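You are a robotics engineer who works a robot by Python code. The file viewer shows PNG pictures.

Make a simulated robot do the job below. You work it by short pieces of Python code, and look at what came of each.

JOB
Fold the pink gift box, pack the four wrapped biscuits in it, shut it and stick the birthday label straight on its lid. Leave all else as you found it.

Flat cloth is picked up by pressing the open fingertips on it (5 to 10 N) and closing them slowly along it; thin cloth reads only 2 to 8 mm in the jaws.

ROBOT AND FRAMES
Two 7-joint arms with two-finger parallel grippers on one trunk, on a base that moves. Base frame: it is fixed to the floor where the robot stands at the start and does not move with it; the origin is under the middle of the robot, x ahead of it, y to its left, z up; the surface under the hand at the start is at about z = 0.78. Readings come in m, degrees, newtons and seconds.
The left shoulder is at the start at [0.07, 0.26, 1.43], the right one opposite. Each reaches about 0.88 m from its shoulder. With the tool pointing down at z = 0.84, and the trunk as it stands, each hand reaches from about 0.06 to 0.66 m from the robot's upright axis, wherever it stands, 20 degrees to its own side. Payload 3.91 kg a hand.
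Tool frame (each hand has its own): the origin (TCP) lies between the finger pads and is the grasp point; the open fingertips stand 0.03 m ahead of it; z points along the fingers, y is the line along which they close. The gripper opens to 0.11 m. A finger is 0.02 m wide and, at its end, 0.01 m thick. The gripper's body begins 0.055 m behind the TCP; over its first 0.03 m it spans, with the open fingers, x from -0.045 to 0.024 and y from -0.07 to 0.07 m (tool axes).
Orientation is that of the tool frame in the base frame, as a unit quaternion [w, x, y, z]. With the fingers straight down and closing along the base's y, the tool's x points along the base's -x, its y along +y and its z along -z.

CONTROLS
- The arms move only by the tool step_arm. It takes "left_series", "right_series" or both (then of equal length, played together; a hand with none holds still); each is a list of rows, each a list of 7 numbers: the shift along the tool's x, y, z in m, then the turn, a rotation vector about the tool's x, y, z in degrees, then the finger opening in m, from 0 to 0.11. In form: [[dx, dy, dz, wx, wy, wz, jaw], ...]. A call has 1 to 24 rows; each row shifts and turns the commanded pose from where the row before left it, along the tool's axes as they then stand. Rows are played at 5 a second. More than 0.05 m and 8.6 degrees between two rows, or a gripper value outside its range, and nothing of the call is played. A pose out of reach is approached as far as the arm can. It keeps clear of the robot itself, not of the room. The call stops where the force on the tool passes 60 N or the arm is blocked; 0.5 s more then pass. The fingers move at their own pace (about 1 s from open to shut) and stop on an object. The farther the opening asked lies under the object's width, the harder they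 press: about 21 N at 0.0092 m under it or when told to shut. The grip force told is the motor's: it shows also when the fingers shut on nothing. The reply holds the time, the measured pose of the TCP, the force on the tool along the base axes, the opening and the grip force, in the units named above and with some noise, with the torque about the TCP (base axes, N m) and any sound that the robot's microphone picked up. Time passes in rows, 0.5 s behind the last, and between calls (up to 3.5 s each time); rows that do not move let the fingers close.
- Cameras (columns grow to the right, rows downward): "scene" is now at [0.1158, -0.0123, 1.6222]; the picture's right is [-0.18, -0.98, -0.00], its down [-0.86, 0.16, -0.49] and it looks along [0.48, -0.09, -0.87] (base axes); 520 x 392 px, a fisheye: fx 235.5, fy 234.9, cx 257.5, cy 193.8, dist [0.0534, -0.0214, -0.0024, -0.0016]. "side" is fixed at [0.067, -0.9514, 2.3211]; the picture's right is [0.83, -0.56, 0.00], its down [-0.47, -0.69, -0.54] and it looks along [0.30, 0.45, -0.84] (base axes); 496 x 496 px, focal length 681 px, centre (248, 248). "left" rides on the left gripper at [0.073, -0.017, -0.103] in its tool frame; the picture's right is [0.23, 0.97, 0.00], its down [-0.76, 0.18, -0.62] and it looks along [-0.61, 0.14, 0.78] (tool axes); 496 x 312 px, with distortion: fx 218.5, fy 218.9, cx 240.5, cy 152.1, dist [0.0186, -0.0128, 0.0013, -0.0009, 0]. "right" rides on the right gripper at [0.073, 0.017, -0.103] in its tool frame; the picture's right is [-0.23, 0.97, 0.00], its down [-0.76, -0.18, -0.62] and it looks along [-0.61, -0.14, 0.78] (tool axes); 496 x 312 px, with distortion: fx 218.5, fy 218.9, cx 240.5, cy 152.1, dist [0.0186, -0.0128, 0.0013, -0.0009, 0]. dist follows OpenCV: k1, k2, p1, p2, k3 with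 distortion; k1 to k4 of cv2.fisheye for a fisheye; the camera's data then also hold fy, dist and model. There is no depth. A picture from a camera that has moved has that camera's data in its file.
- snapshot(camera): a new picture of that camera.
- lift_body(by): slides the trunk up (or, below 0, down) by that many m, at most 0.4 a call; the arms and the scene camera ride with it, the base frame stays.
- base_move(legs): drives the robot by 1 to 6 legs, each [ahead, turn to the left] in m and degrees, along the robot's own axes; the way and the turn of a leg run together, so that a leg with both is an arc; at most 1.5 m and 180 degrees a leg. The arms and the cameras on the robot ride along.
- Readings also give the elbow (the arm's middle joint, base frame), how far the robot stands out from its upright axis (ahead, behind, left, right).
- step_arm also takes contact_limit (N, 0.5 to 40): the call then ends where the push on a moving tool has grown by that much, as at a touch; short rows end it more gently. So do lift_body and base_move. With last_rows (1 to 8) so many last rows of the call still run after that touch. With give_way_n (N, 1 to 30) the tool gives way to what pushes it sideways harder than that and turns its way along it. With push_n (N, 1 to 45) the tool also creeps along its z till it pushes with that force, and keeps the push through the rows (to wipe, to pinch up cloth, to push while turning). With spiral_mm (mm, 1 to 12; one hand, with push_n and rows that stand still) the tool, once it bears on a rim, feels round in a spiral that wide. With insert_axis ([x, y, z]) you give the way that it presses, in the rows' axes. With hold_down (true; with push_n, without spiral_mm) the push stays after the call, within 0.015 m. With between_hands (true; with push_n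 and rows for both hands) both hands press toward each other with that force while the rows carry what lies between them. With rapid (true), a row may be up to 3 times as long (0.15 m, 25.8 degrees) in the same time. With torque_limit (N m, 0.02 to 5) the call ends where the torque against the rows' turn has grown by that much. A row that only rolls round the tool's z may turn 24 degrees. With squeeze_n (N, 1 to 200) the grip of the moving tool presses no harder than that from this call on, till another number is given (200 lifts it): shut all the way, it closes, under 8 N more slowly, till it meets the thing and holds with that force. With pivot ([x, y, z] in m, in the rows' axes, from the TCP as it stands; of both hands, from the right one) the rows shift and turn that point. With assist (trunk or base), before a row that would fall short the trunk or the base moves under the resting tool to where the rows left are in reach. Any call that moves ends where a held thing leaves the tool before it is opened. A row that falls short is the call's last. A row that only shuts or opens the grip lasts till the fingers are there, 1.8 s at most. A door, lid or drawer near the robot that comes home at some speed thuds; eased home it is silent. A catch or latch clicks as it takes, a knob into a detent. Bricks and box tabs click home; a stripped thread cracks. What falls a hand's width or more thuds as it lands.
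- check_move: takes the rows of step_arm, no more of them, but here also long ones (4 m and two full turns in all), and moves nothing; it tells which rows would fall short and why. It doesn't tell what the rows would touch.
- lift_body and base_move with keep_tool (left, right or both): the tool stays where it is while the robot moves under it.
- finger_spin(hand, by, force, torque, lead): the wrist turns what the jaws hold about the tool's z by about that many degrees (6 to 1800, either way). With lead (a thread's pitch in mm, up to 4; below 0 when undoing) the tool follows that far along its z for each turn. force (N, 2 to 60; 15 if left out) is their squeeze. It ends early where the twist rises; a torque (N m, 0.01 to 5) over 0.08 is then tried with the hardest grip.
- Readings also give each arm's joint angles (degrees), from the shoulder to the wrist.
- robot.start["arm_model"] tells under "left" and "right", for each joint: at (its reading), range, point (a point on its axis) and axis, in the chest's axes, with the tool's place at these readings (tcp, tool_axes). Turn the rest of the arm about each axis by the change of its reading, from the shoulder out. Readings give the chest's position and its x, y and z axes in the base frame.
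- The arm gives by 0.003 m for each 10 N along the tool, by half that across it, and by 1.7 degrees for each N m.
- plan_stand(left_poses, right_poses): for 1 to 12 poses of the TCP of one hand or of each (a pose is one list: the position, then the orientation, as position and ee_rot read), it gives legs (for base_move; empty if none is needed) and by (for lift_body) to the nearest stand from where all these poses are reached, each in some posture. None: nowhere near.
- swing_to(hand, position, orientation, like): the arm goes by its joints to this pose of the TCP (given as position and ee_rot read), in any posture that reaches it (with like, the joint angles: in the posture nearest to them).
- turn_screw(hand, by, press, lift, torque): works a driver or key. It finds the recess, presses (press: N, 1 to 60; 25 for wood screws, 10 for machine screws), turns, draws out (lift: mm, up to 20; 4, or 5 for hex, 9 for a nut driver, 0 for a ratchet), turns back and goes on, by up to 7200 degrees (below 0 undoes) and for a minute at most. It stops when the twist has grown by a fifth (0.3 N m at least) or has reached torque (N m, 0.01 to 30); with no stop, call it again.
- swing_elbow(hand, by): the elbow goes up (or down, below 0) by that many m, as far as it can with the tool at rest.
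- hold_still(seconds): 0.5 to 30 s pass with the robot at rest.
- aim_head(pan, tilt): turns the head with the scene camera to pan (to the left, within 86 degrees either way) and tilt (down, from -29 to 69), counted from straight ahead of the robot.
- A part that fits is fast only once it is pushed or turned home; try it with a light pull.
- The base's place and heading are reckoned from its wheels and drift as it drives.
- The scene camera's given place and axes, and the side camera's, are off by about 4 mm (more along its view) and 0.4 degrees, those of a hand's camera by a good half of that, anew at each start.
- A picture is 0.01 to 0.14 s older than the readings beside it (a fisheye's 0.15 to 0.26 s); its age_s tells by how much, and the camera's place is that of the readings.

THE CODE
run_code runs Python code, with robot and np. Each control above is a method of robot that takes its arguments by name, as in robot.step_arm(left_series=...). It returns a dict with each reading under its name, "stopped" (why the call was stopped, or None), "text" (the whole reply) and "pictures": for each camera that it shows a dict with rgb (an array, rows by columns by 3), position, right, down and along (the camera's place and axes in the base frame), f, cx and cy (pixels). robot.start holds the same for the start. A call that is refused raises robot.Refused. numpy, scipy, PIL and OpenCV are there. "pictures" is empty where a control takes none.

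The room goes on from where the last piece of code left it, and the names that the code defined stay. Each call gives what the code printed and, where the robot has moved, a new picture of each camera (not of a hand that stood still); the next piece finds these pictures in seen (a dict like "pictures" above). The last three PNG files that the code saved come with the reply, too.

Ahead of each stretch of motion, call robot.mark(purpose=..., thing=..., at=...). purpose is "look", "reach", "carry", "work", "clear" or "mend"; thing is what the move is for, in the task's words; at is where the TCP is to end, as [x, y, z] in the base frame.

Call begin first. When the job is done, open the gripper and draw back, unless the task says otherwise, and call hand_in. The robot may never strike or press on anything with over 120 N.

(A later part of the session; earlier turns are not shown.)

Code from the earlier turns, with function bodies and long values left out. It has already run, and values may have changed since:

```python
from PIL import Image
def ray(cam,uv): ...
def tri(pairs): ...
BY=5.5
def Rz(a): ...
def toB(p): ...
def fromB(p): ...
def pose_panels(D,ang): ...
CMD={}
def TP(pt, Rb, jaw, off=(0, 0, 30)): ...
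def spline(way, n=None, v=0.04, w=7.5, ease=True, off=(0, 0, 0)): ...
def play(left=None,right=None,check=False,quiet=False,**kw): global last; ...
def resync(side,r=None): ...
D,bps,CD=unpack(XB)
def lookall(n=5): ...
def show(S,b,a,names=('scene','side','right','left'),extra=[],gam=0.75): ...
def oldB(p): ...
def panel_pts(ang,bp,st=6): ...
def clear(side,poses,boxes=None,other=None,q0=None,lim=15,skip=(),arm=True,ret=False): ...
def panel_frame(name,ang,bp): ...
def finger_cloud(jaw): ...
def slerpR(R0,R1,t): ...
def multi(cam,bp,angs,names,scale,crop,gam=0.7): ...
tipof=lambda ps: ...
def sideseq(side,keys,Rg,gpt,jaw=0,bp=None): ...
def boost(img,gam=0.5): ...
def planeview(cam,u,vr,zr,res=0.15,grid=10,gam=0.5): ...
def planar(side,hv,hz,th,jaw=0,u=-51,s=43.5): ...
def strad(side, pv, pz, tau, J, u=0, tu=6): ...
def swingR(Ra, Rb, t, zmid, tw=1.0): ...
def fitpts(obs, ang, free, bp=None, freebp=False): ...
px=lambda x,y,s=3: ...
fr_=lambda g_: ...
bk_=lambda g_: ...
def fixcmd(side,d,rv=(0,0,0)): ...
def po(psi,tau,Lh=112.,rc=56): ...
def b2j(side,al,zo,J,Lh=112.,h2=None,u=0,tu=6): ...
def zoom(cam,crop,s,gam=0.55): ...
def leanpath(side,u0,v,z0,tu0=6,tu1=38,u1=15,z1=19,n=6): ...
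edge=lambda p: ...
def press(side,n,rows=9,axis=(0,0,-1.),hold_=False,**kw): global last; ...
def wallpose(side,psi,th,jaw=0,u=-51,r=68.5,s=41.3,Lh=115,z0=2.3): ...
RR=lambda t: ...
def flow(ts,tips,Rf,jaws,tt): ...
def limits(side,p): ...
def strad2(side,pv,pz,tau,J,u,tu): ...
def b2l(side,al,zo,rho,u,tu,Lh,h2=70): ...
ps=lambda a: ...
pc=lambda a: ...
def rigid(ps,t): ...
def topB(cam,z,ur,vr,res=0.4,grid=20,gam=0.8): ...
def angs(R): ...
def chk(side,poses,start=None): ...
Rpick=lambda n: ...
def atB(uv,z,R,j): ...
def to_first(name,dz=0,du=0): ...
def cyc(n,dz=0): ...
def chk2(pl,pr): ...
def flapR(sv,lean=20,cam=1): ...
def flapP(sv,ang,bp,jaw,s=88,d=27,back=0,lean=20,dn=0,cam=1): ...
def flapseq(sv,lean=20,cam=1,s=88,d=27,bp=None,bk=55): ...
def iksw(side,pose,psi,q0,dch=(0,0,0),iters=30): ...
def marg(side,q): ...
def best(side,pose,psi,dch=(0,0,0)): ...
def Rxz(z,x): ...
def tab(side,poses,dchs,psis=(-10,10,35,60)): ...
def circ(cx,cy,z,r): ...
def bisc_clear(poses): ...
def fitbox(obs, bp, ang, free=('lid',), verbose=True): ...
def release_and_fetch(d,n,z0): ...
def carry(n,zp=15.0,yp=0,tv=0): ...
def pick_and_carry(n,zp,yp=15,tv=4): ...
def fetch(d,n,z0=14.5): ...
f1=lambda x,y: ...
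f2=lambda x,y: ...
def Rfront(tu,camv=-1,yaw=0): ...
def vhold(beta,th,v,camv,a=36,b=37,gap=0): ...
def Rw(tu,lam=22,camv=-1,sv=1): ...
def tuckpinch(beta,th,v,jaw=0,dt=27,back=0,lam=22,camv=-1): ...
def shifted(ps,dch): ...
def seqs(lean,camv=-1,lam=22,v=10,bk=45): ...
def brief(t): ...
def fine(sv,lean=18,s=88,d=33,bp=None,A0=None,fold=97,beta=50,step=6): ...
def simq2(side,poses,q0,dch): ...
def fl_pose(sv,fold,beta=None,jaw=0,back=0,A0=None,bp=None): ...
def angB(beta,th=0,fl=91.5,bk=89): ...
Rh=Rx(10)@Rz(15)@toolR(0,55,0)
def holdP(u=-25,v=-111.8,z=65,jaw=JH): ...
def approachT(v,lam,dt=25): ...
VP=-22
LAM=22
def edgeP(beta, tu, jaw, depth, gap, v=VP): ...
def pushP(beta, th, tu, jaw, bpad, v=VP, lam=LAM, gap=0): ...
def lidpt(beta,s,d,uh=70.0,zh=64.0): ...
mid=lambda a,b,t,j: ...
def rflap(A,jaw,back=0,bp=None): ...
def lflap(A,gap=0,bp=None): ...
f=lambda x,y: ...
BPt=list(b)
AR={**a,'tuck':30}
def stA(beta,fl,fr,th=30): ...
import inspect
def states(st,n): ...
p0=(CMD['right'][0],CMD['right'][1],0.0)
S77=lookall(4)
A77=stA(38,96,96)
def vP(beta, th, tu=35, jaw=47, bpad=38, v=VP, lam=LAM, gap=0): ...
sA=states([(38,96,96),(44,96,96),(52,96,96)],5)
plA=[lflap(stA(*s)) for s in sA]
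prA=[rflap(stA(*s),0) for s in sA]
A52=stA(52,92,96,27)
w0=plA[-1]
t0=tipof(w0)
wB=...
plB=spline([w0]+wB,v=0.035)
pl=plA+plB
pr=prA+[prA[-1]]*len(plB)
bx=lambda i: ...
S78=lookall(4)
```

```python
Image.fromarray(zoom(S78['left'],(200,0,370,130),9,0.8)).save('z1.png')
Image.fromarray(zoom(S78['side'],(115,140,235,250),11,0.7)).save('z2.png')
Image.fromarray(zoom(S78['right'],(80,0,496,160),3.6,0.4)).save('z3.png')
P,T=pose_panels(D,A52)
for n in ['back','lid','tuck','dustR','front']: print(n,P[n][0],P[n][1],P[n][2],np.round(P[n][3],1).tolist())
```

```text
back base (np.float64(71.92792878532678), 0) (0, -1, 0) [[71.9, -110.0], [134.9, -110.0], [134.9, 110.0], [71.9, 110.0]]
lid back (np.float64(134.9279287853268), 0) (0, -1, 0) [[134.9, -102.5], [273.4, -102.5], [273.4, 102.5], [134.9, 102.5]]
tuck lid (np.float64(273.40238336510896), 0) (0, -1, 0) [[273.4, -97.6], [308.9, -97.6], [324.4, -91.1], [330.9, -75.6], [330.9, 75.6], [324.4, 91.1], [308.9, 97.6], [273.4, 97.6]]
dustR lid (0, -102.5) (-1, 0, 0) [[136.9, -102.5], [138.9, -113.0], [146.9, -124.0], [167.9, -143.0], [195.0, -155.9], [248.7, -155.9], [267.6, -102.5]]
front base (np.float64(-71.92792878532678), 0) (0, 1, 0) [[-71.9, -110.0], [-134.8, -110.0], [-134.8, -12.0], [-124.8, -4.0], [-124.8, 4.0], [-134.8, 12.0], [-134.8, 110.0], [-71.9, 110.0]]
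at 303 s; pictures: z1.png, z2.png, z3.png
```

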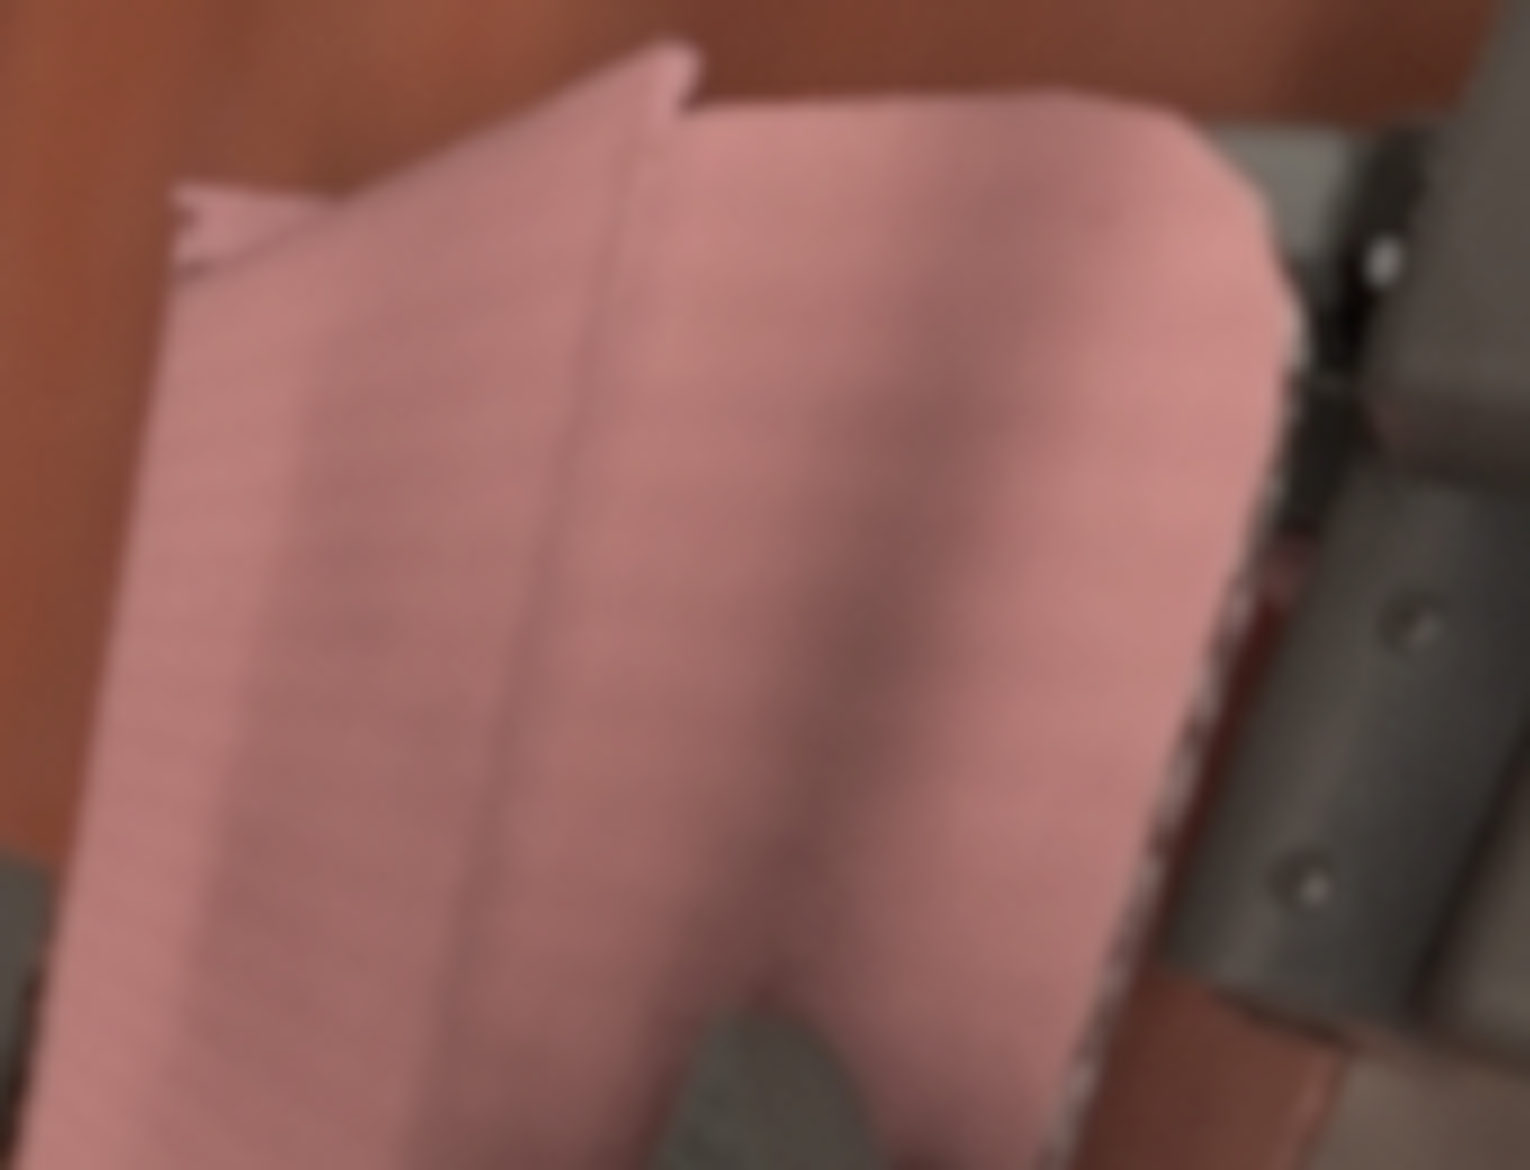

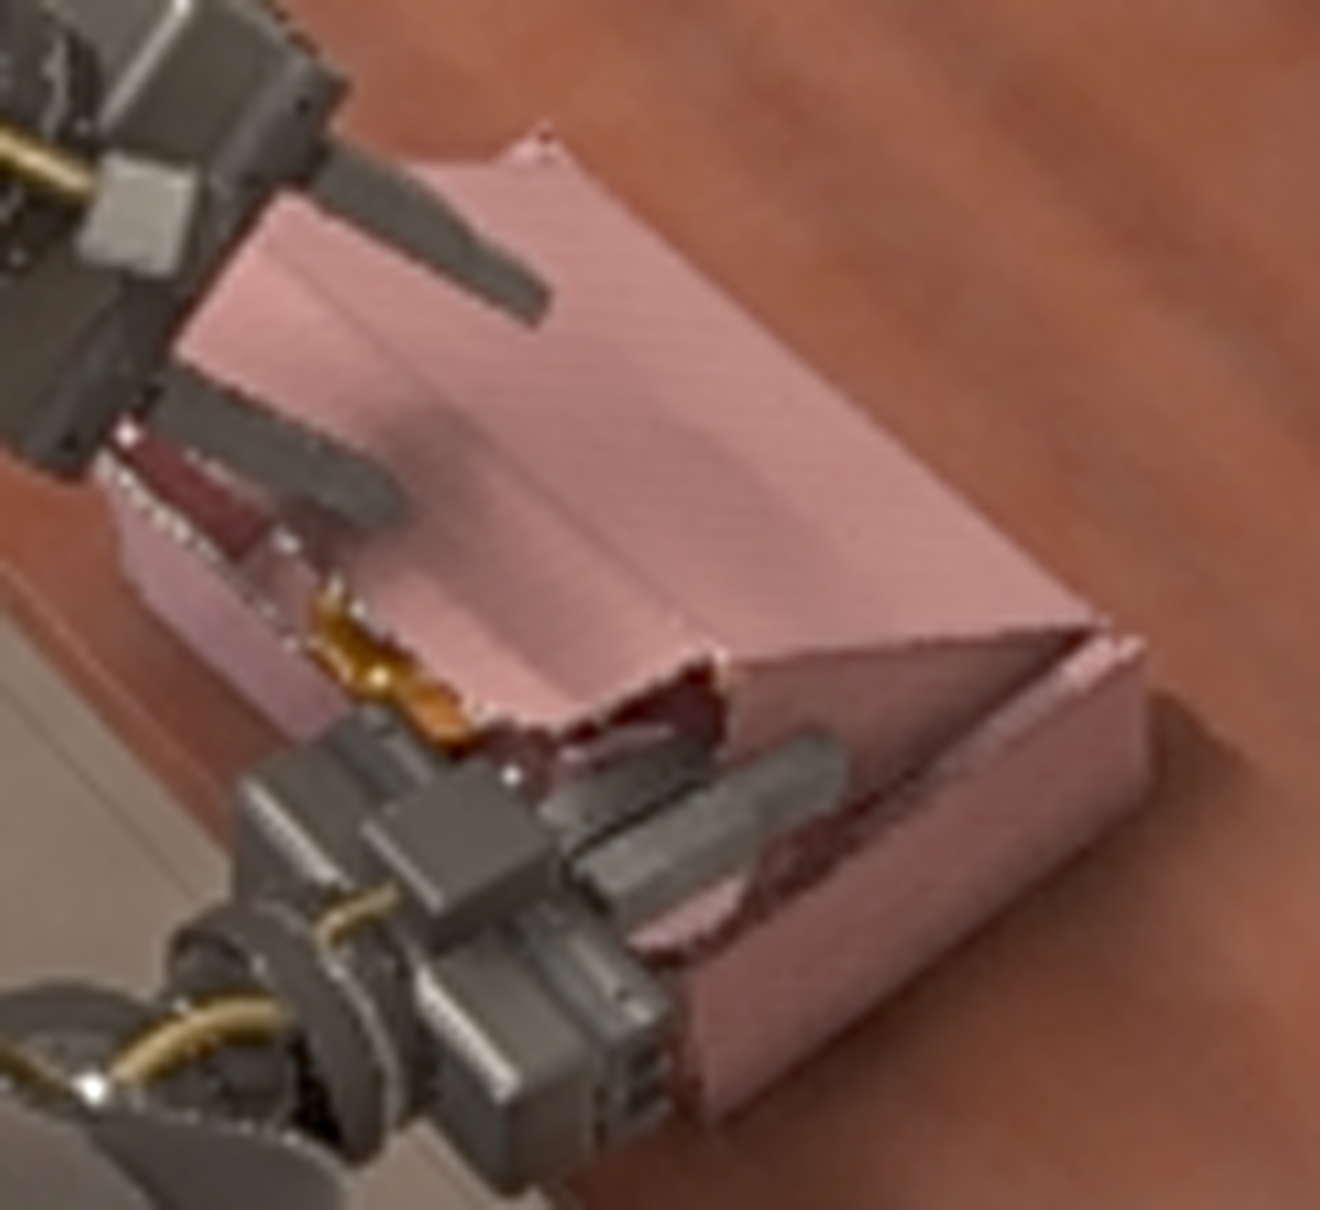

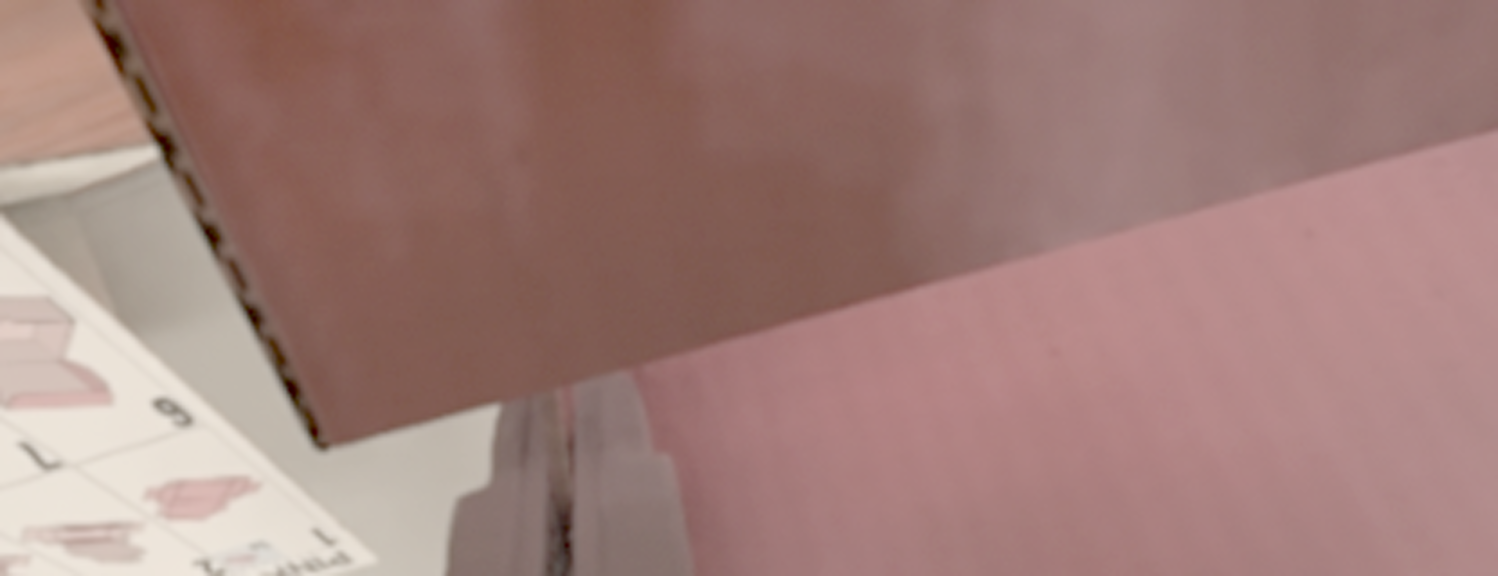

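```python
def zp(x,y,o,s): return np.array([(x+.5)/s-.5+o[0],(y+.5)/s-.5+o[1]])
L=S78['left'];Sd=S78['side'];Rc=S78['right']
def onv(cam,uv,v):
    d=Rz(-BY)@np.ravel(ray(cam,uv)); o=toB(cam['position'])*1000
    return o+d*(v-o[1])/d[1]
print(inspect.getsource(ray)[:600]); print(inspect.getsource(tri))
for nm,a,b,v in [('lidcorner',(680,48),(722,662),-102.5),('tuck1',(1060,95),(555,737),-97.6),('strip',(175,187),(1143,645),-113.5),('lidback',(175,285),(1100,620),-102.5)]:
    ua,ub=zp(*a,(200,0),9),zp(*b,(115,140),11)
    print(nm,np.round(onv(L,ua,v),1),np.round(onv(Sd,ub,v),1))
    try: 
        t=tri([L,Sd],[ua,ub]); print('   ',np.round(toB(t[0] if isinstance(t,tuple) else t)*1000,1))
    except Exception as e: print(e)
for n,pt in [('lid',(273.4,-102.5,-2)),('tuck',(308.9,-97.6,-2)),('tuck',(330.9,-75.6,-2))]:
    Rp,o,_=panel_frame(n,A52,BPt); print(n,np.round(toB(Rp@np.array(pt)/1000+o)*1000,1))
```

```text
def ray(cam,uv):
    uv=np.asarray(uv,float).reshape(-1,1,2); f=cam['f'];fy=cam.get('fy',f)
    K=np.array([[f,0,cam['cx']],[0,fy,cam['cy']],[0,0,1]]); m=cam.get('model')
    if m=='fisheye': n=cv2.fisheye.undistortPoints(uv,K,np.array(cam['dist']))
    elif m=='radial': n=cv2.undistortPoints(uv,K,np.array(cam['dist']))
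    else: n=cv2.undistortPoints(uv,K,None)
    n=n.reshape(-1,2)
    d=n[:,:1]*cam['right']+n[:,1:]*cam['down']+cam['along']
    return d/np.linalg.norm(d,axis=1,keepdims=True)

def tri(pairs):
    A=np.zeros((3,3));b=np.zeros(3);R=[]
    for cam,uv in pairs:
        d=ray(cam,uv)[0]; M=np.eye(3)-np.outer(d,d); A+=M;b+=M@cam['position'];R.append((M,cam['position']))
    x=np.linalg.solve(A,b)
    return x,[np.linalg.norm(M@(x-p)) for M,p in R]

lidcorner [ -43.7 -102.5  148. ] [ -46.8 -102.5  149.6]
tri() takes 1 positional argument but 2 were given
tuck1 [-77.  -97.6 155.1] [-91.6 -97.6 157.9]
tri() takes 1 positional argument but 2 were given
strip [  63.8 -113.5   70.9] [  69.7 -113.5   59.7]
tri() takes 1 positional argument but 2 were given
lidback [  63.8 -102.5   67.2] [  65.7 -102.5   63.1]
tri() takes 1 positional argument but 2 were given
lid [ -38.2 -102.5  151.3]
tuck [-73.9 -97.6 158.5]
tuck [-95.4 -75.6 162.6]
at 303 s; pictures: none, as the robot has not moved
```

```python
for nm,a,b in [('lidcorner',(680,48),(722,662)),('tuck1',(1060,95),(585,725)),('tuck2',(1175,113),(540,738)),('strip',(175,187),(1143,645)),('lidback',(175,285),(1100,620))]:
    ua,ub=zp(*a,(200,0),9),zp(*b,(115,140),11)
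    x,e=tri([(L,ua),(Sd,ub)]); print(nm,np.round(toB(x)*1000,1),np.round(np.array(e)*1000,1))
obs=[(L,'lid',(273.4,-102.5,-2),zp(680,48,(200,0),9)),(L,'tuck',(308.9,-97.6,-2),zp(1060,95,(200,0),9)),(L,'tuck',(330.9,-75.6,-2),zp(1295,315,(200,0),9)),
     (L,None,(71.5,-113.5,65),zp(175,187,(200,0),9)),(Sd,'lid',(273.4,-102.5,-2),zp(722,662,(115,140),11)),(Sd,None,(71.5,-113.5,65),zp(1143,645,(115,140),11)),
     (Sd,None,(73,-114,0),zp(1152,785,(115,140),11)),(Sd,None,(-73,-114,0),zp(712,1122,(115,140),11)),(Sd,None,(-73,114,0),zp(128,575,(115,140),11)),(Sd,None,(71.5,113.5,65),zp(543,130,(115,140),11)),
     (Rc,'front',(-134.8,-110,-2),zp(325,447,(80,0),3.6))]
b78,a78=fitbox(obs,BPt,A52,free=('lid','tuck','front'))
show(S78,b78,a78)
```

```text
lidcorner [ -45.5 -101.9  149.2] [1. 1.]
tuck1 [-79.9 -97.2 154.4] [3. 3.]
tuck2 [-89.8 -95.  157.4] [4. 4.]
strip [  68.3 -115.7   64. ] [0.7 0.7]
lidback [  65.3 -103.2   64.7] [0.4 0.4]
[0.5323 0.1206 0.7815 9.5558] {'lid': 51.6, 'tuck': 19.8, 'front': 89.9} res [[0.2, 0.1], [0.9, -0.8], [-0.9, 6.7], [0.1, 0.7], [0.7, -0.3], [-0.5, -0.7], [0.1, 0.5], [-0.0, 0.2], [0.7, 1.3], [0.1, -0.3], [-0.2, -0.2]]
at 303 s; pictures: o_right.png, o_left.png, o_fix.png
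```

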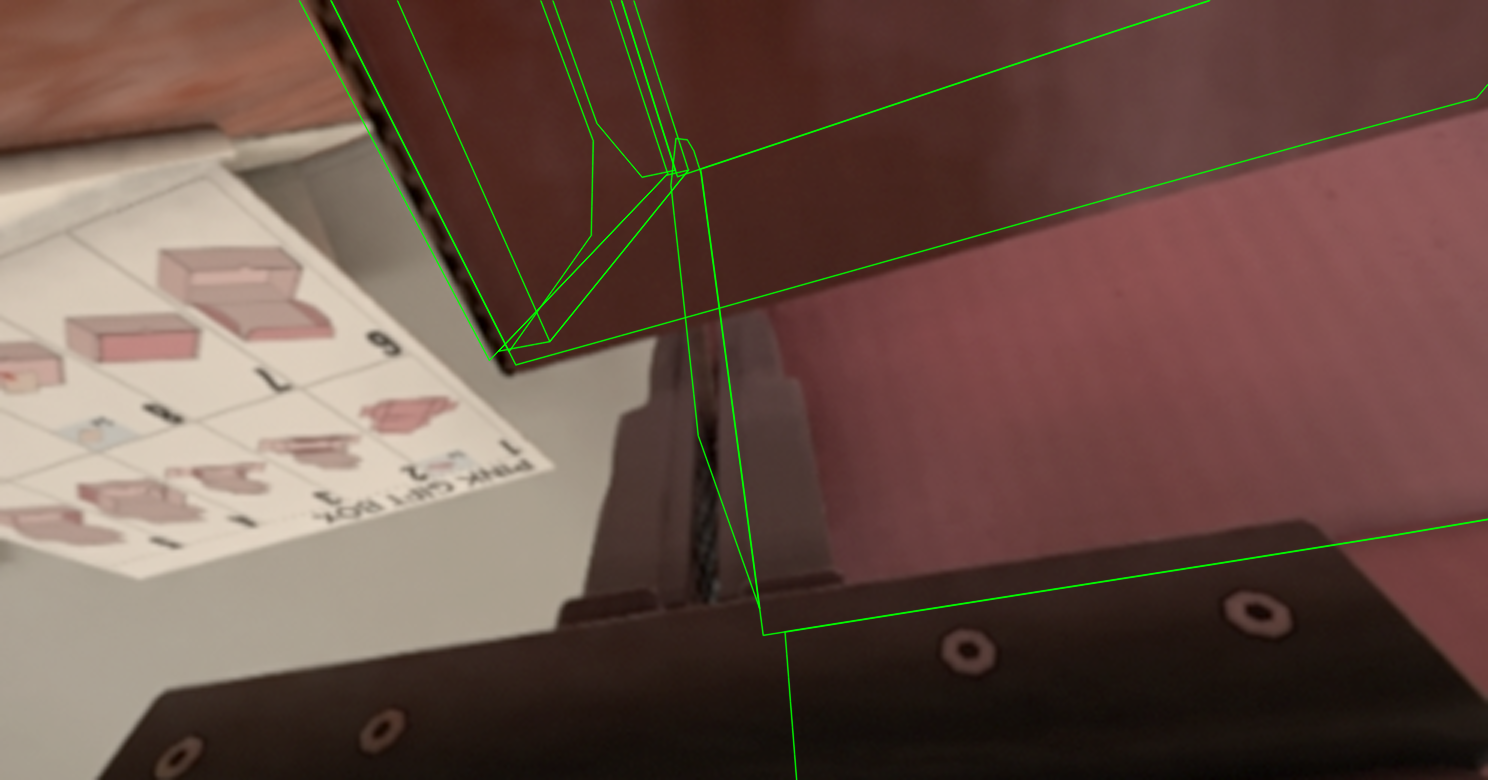

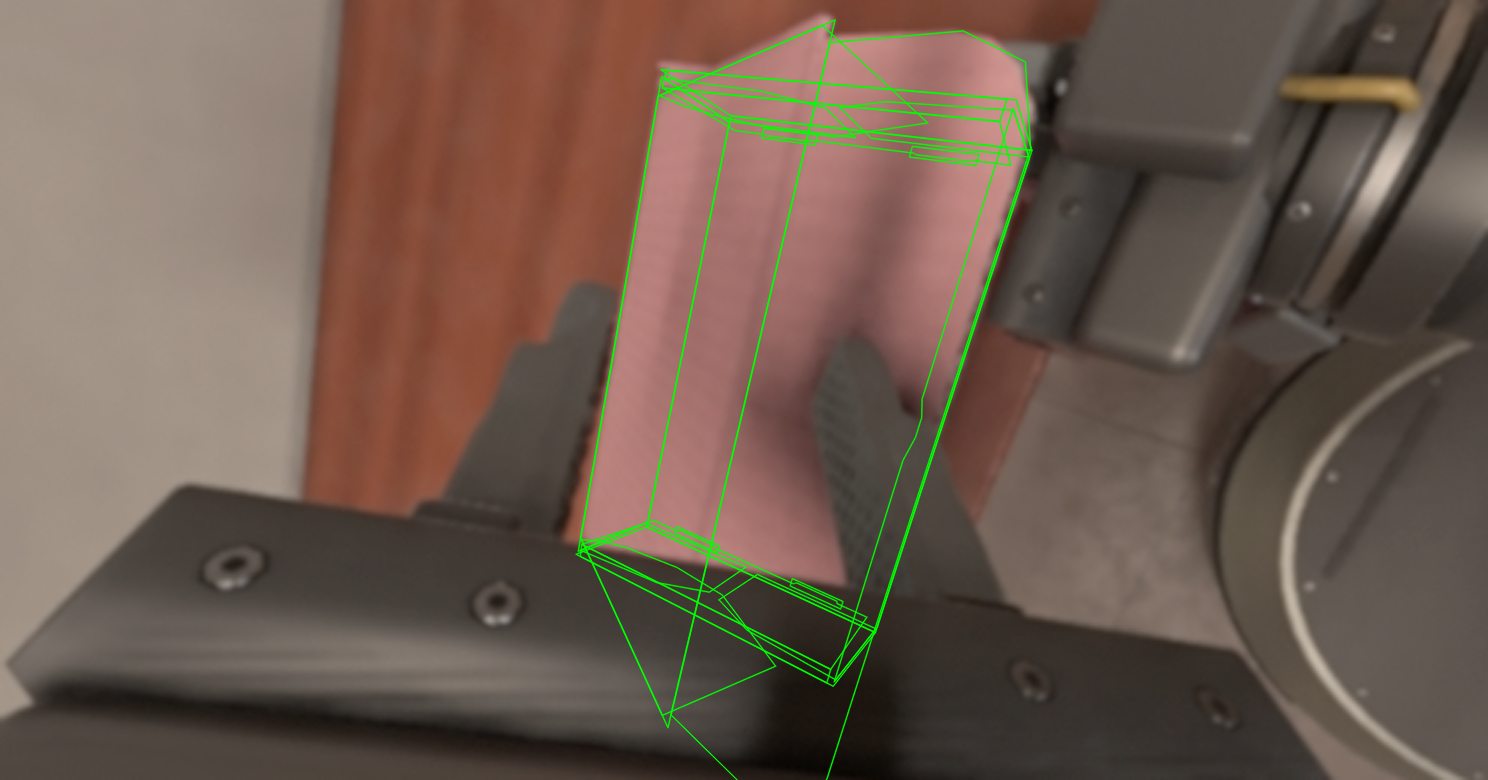

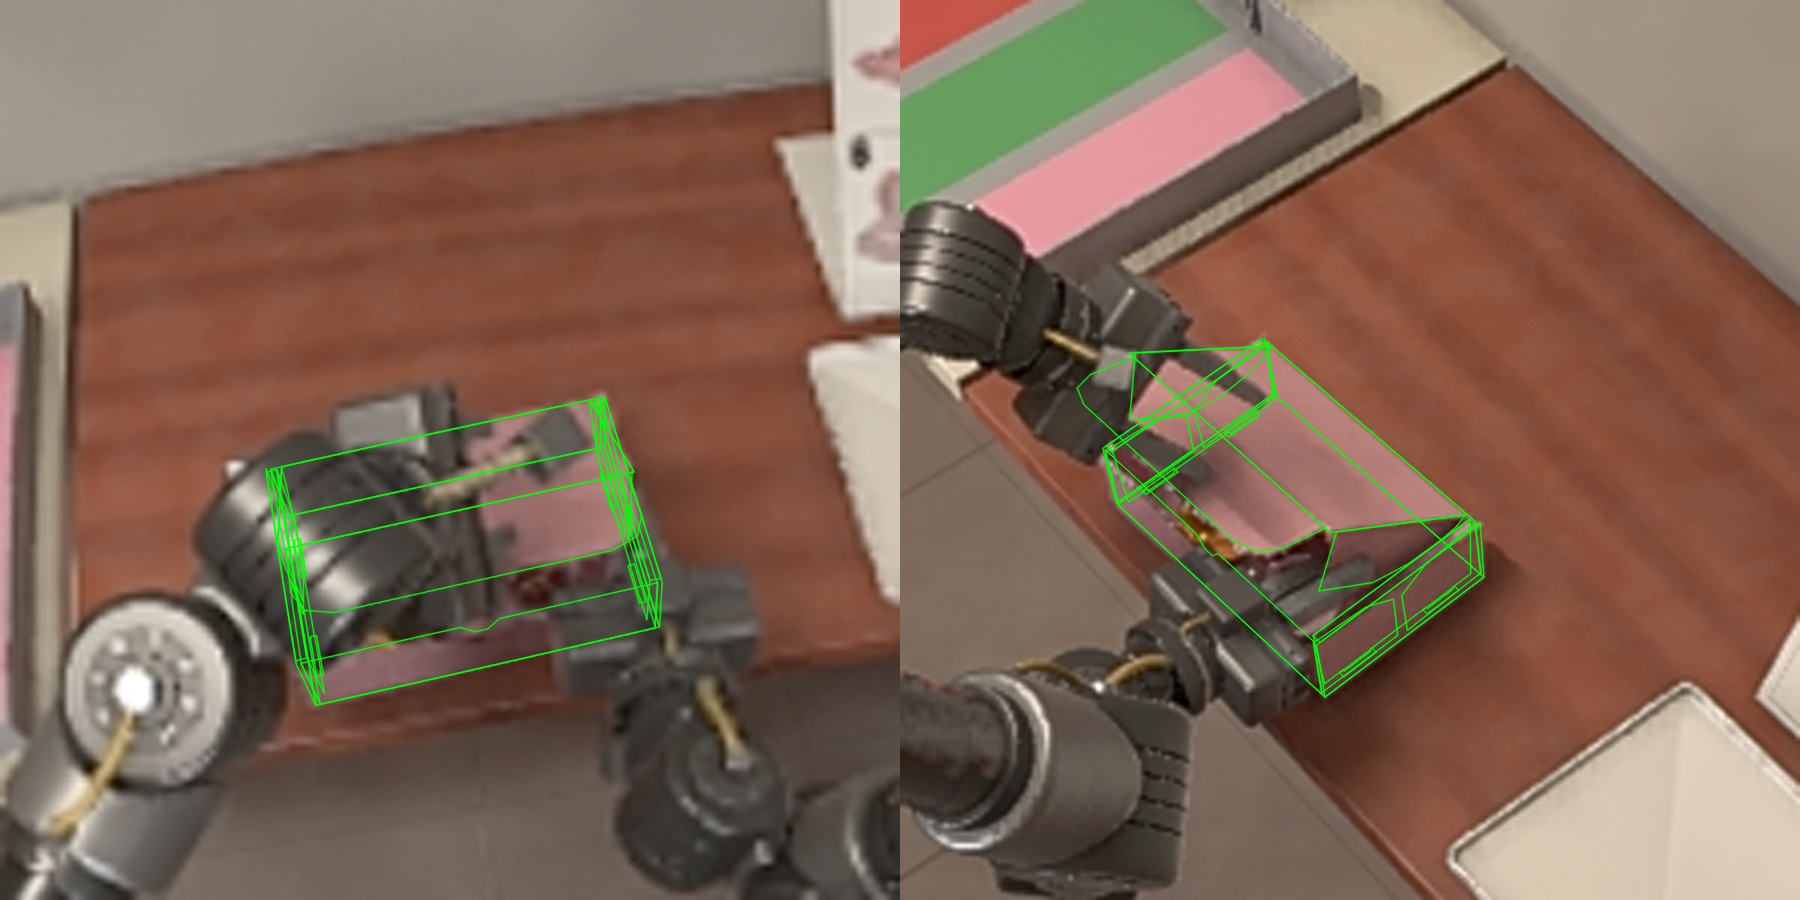

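```python
LM=dict(uh=66.0,zh=63.2,L=140.0)
def lcorner(beta): return lidpt(beta,LM['L'],0,LM['uh'],LM['zh'])
FC=np.array([(x,y,z) for x in (-10,10) for y,z in ((0,30),(6,30),(8.5,28.5),(9.5,26))],float)
def vP(beta,th,tu=35,jaw=47,bpad=37,v=VP,lam=LAM,gap=0):
    R=Rw(tu,lam); up=1 if R[2,1]*np.sin(np.radians(tu))+R[0,1]*np.cos(np.radians(tu))>0 else -1; lo=-up
    a=np.radians(beta+th); t=np.array([-np.sin(a),0,np.cos(a)]); n=np.array([np.cos(a),0,np.sin(a)]); h=lcorner(beta); h=np.array([h[0],v,h[1]])
    pad=np.array([0,lo*jaw/2,30.]); C=FC*[1,lo,1]+[0,lo*jaw/2,0]
    lift=-((C-pad)@R.T@n).min()
    return TP(h+t*bpad+n*(1.5+lift+gap),R,jaw,off=pad)
def fingB(ps,sg): 
    j=ps[2]*1000; return toB((FC*[1,sg,1]+[0,sg*j/2,0])/1000@ps[1].T+ps[0])*1000
def lidgap(ps,beta):
    b=np.radians(beta); n=np.array([np.cos(b),np.sin(b)]); t=np.array([-np.sin(b),np.cos(b)]); o=np.array([LM['uh'],LM['zh']])
    C=max((fingB(ps,1),fingB(ps,-1)),key=lambda c:c[:,0].mean())[:,[0,2]]-o; i=(C@n).argmin(); return (C@n)[i]-1.5, LM['L']-(C@t)[i]
for be in (60,65,68,70,72): print(be,np.round(lidgap(vP(be,106),be),1), np.round(min((fingB(vP(be,106),1),fingB(vP(be,106),-1)),key=lambda c:c[:,0].mean())[:,2].min(),1))
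BPl=list(BPt); BPl[:2]=fromB(np.array([-0.003,0,0]))[:2]
def boxL(beta,th,fl=92): 
    a=stA(beta,fl,fl,th); o=panel_pts(a,BPl); o2=panel_pts(a,BPt)
    for k in o2:
        if k not in('lid','tuck','dustL','dustR','back'): o[k]=o2[k]
    o['tuck']=o['tuck']+Rz(BY)@np.array([-0.002,0,0]); return o
resync('left'); resync('right')
c0=CMD['right']; zc=c0[1][:,2]
back=lambda d,j:(c0[0]-zc*d/1000,c0[1],j/1000)
Rc0=Rz(-BY)@c0[1]
way=[back(40,26),TP((-62,-112,88),slerpR(Rc0,Rh,0.45),44,off=(10,27,30)),TP((-44,-117,79),slerpR(Rc0,Rh,0.9),62,off=(10,36,30)),holdP(-32,-112.5,71.5)]
prC=[c0]*3+[back(0,12),back(3,20)]+spline([back(3,20)]+way,v=0.022)
ths=[None,None,35,38,41,43,45]
plC=[vP(52.9,29,bpad=32,gap=3),vP(52.9,31,bpad=34)]+[vP(52.9,t,bpad=34) for t in ths[2:]]
thf=lambda i:[29,31,35,38,41,43,45][min(i,6)]
print(limits('left',plC),limits('right',prC))
print([np.round(tipof(p),1).tolist() for p in plC])
plC2=plC+[plC[-1]]*(len(prC)-len(plC))
clear('right',prC,lambda i:boxL(52.9,thf(i),96 if i<4 else 90),other=plC2,lim=16); clear('left',plC2,lambda i:boxL(52.9,thf(i)),other=prC,lim=25)
clear('right',prC[6:],lambda i:boxL(49,50,89),other=plC2[6:],lim=16)
print(brief(chk2(plC,prC)))
```

```text
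60 [ 2.8 29.3] 91.5
65 [ 0.6 33. ] 79.7
68 [-0.8 35.1] 72.5
70 [-1.8 36.5] 67.6
72 [-2.8 37.9] 62.8
left 7 rows, max step 0.006 m 0.0 deg
right 14 rows, max step 0.024 m 7.7 deg
True True
[[-56.4, -22.0, 177.5], [-59.3, -22.0, 173.6], [-60.1, -22.0, 170.9], [-60.5, -22.0, 168.8], [-60.9, -22.0, 166.7], [-61.0, -22.0, 165.3], [-61.1, -22.0, 164.0]]
right 14 rows; near: body/tuck -5@4, F-/dustR -2@0, f-/dustR -2@0, f+/dustR 2@0, F+/dustR 2@0, f+/stripR 7@13, f+/outR 8@13, f+/inR 9@13, f+/earfR 10@13, body/other 12@3
   q end [ 20  31 -66  85  13 -23  55] min margin 7 max err 0.0000
left 14 rows; near: f+/tuck 2@1, F+/tuck 8@1, f+/other 12@3, F+/other 18@5
   q end [  6  -5 -33 101   6 -68 113] min margin 18 max err 0.0000
right 8 rows; near: f-/dustR 3@0, F+/dustR 3@7, f+/dustR 3@7, f+/stripR 7@7, f+/outR 8@7, f+/inR 9@7, f+/earfR 10@7
   q end [ 28  33 -79  85  19 -25  63] min margin 0 max err 0.0007
every row is in reach
at 303 s; pictures: scene, side
```

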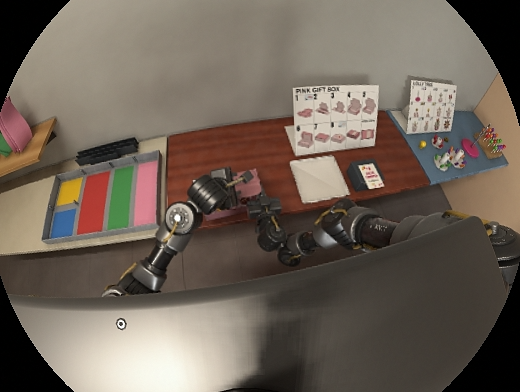

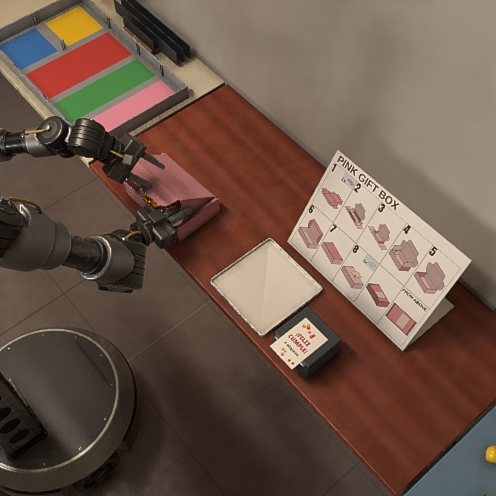

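```python
ths=[29,30,33,33,34,37,42,45]
plC=[vP(52.9,29,bpad=32,gap=3)]+[vP(52.9,t,bpad=34) for t in ths[1:]]
plC2=plC+[plC[-1]]*(len(prC)-len(plC)); thf=lambda i:ths[min(i,7)]
clear('right',prC,lambda i:boxL(52.9,thf(i),96 if i<4 else 90),other=plC2,lim=12,arm=False)
robot.mark(purpose='reach',thing='pink gift box (left holds the tuck down, right goes to steady the side wall)',at=[float(x) for x in prC[-1][0]])
r=play(plC2,prC)
S79=lookall(4); A79=stA(51,90,90,45); show(S79,BPl,A79)
```

```text
right 14 rows; near: F-/dustR -2@0, f-/dustR -2@0, body/tuck 0@4, f+/dustR 2@0, F+/dustR 2@0, f+/stripR 7@13, f+/outR 8@13, f+/inR 9@13, f+/earfR 10@13
t 306.9 stopped: None
  left tip [-60.6 -23.6 163.6] err [ 0.4 -1.7 -0.4] [ 0.  -0.2  0.3] F [-0.1 -0.8  0.8] T [-0.01  0.02 -0.02] gap 0.0474 0.1 q [ 16   6 -46 101  -9 -68 146]
  right tip [ -16.4 -148.    72.8] err [ 0.5 -0.4 -0.8] [-0.   0.1  0. ] F [ 0.6 -0.2 -0.4] T [-0.01 -0.03 -0.01] gap 0.0632 0.1 q [  42   33 -106   84   29  -29   78]
  > left joints allow a turn about the tool's z of: [360.0, -60.0]
  > right joints allow a turn about the tool's z of: [170.0, -270.0]
  > stops so far: 1, the hardest at 81 N
at 307 s; pictures: scene, right, left, side, o_right.png, o_left.png, o_fix.png
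```

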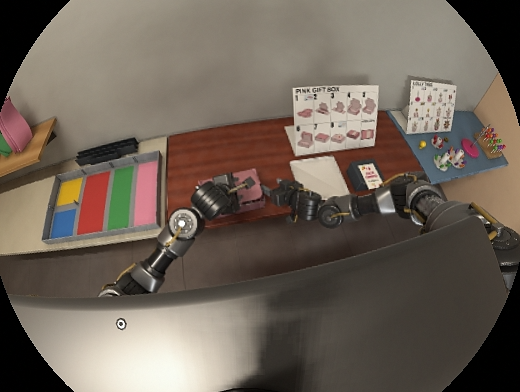

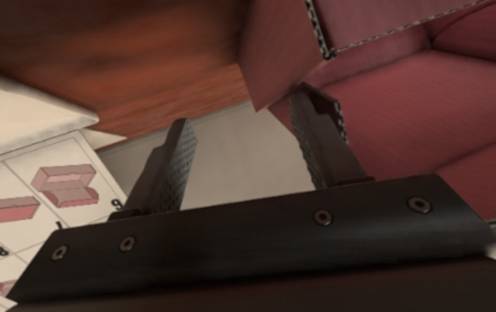

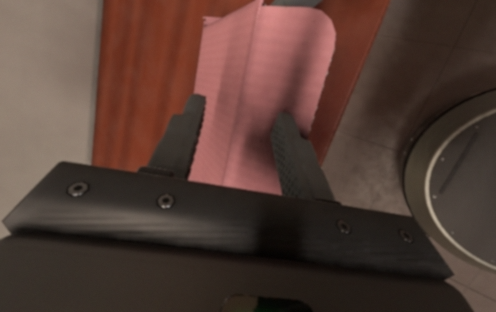

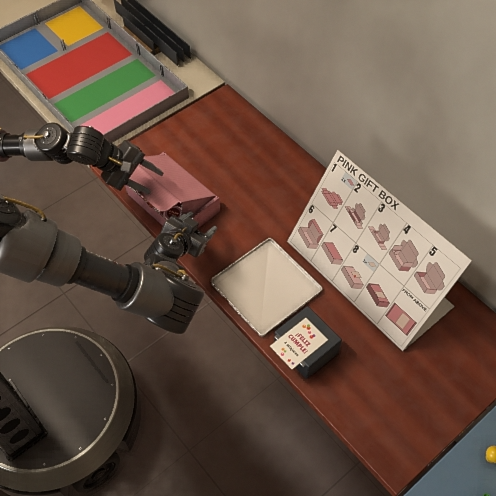

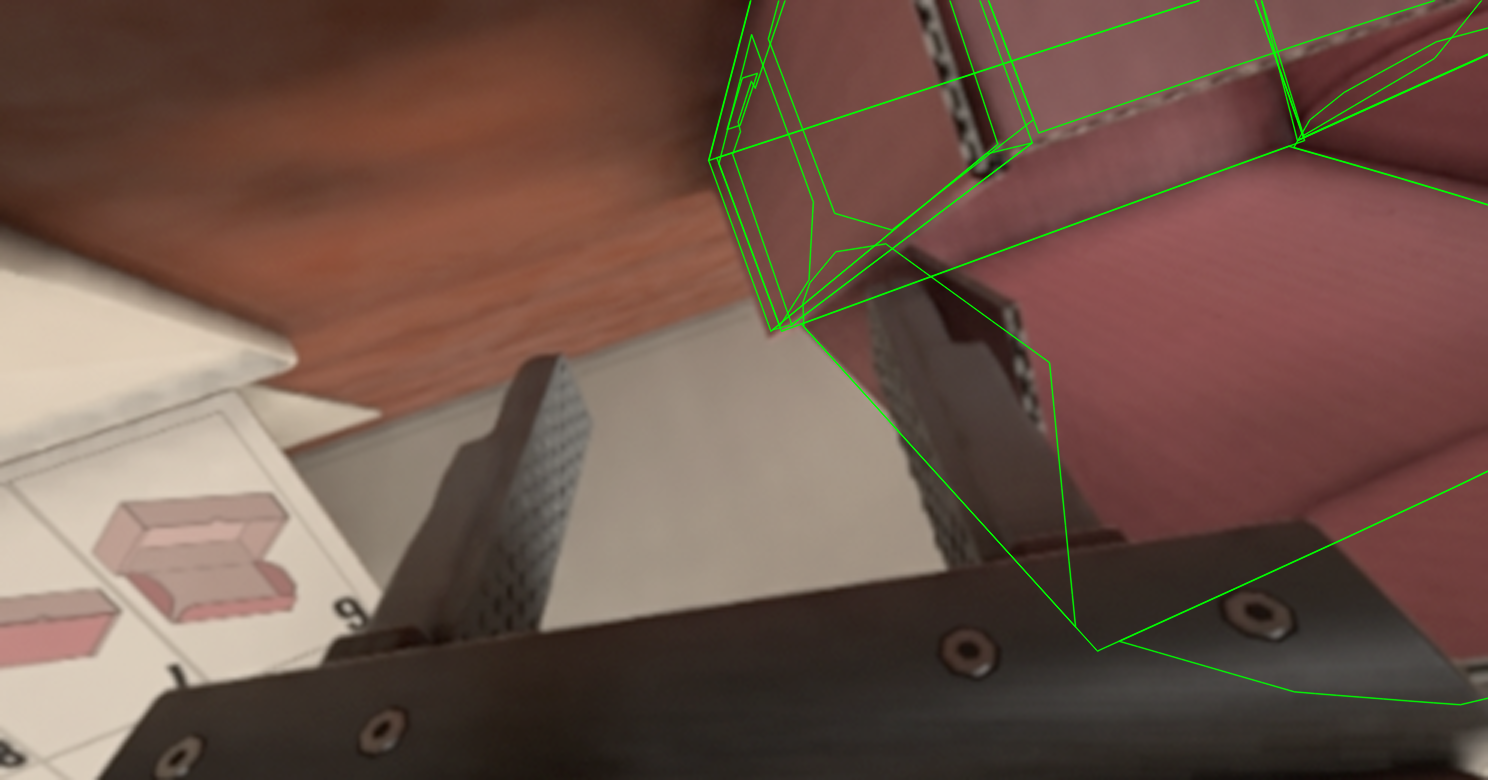

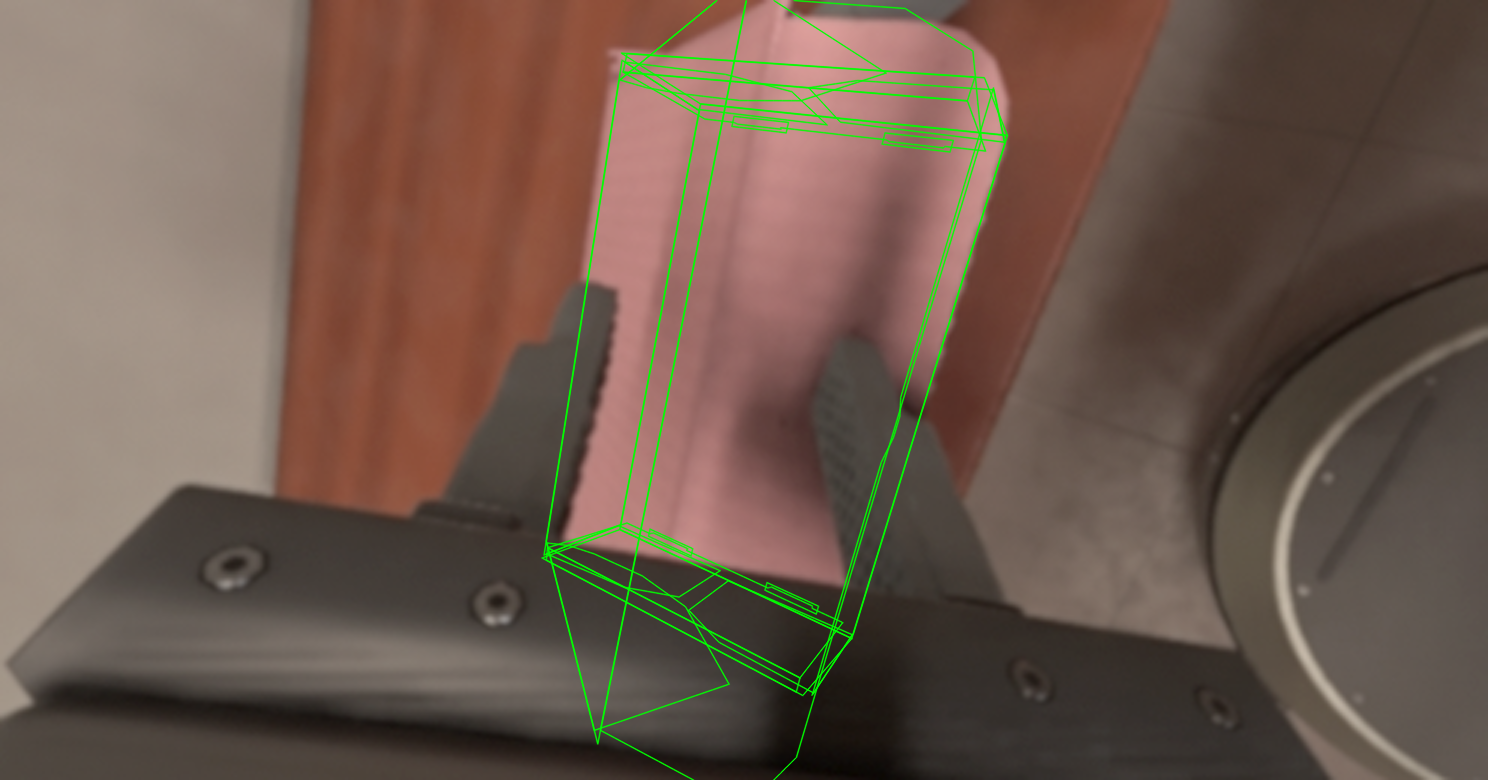

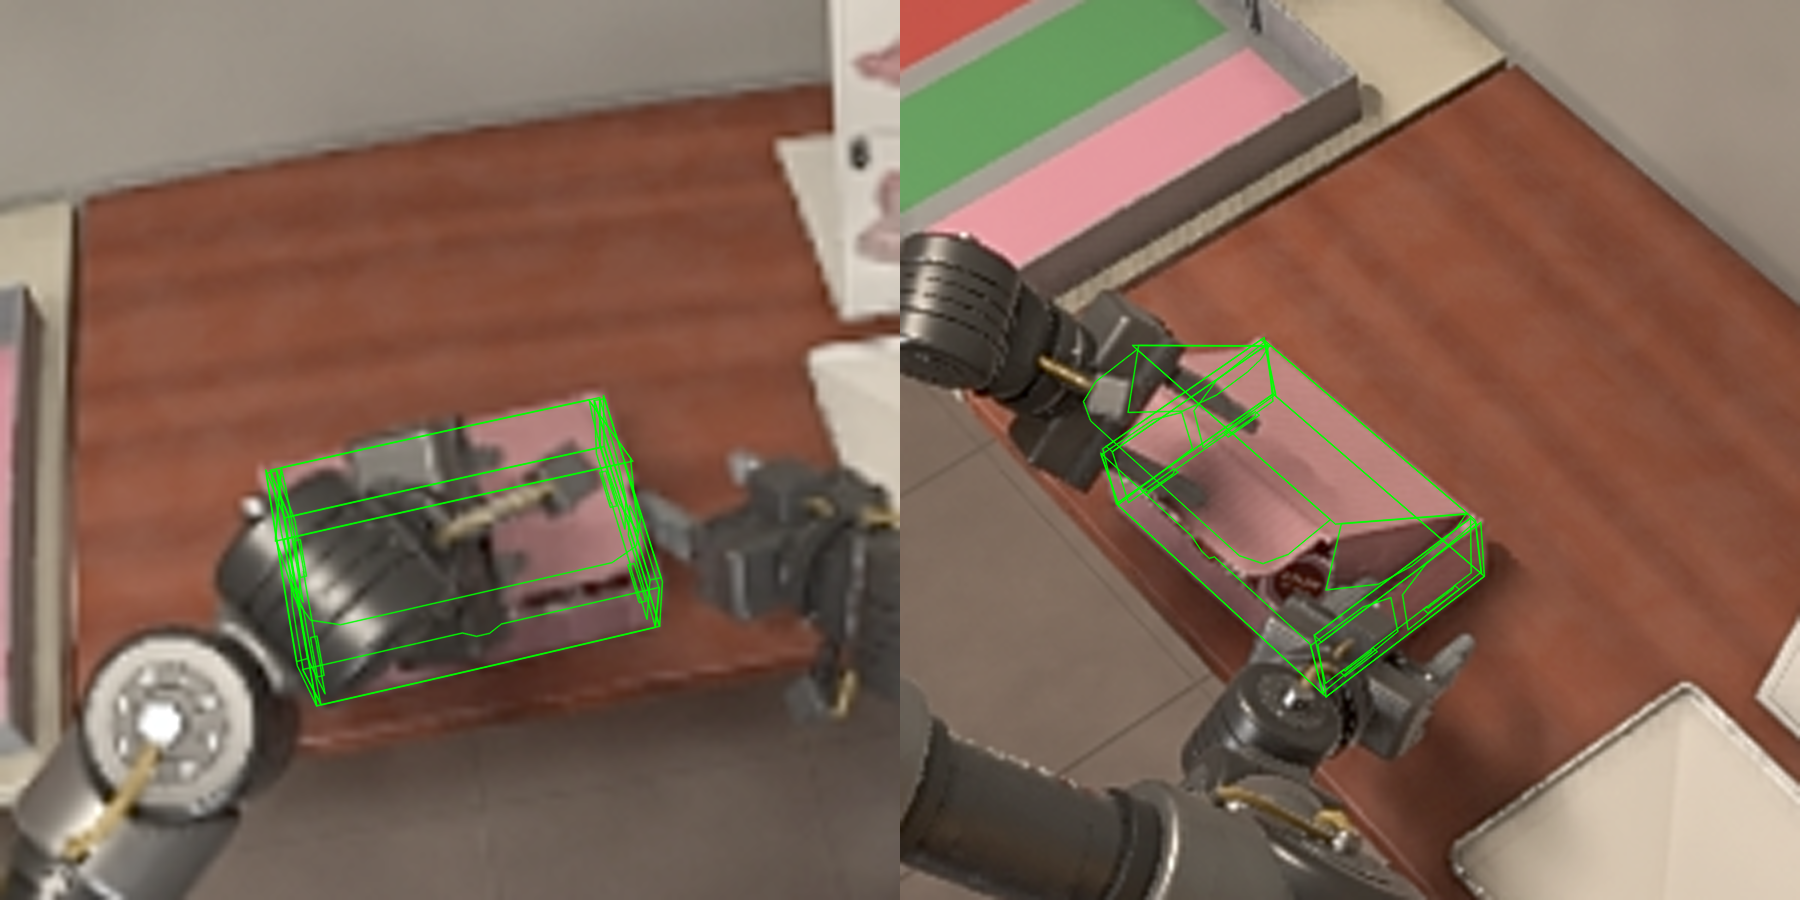

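```python
Image.fromarray(zoom(S79['right'],(220,0,496,230),5.5,0.5)).save('z1.png')
Image.fromarray(zoom(S79['side'],(115,140,235,250),11,0.7)).save('z2.png')
Image.fromarray(zoom(S79['left'],(180,0,350,130),9,0.8)).save('z3.png')
```

```text
at 307 s; pictures: z1.png, z2.png, z3.png
```

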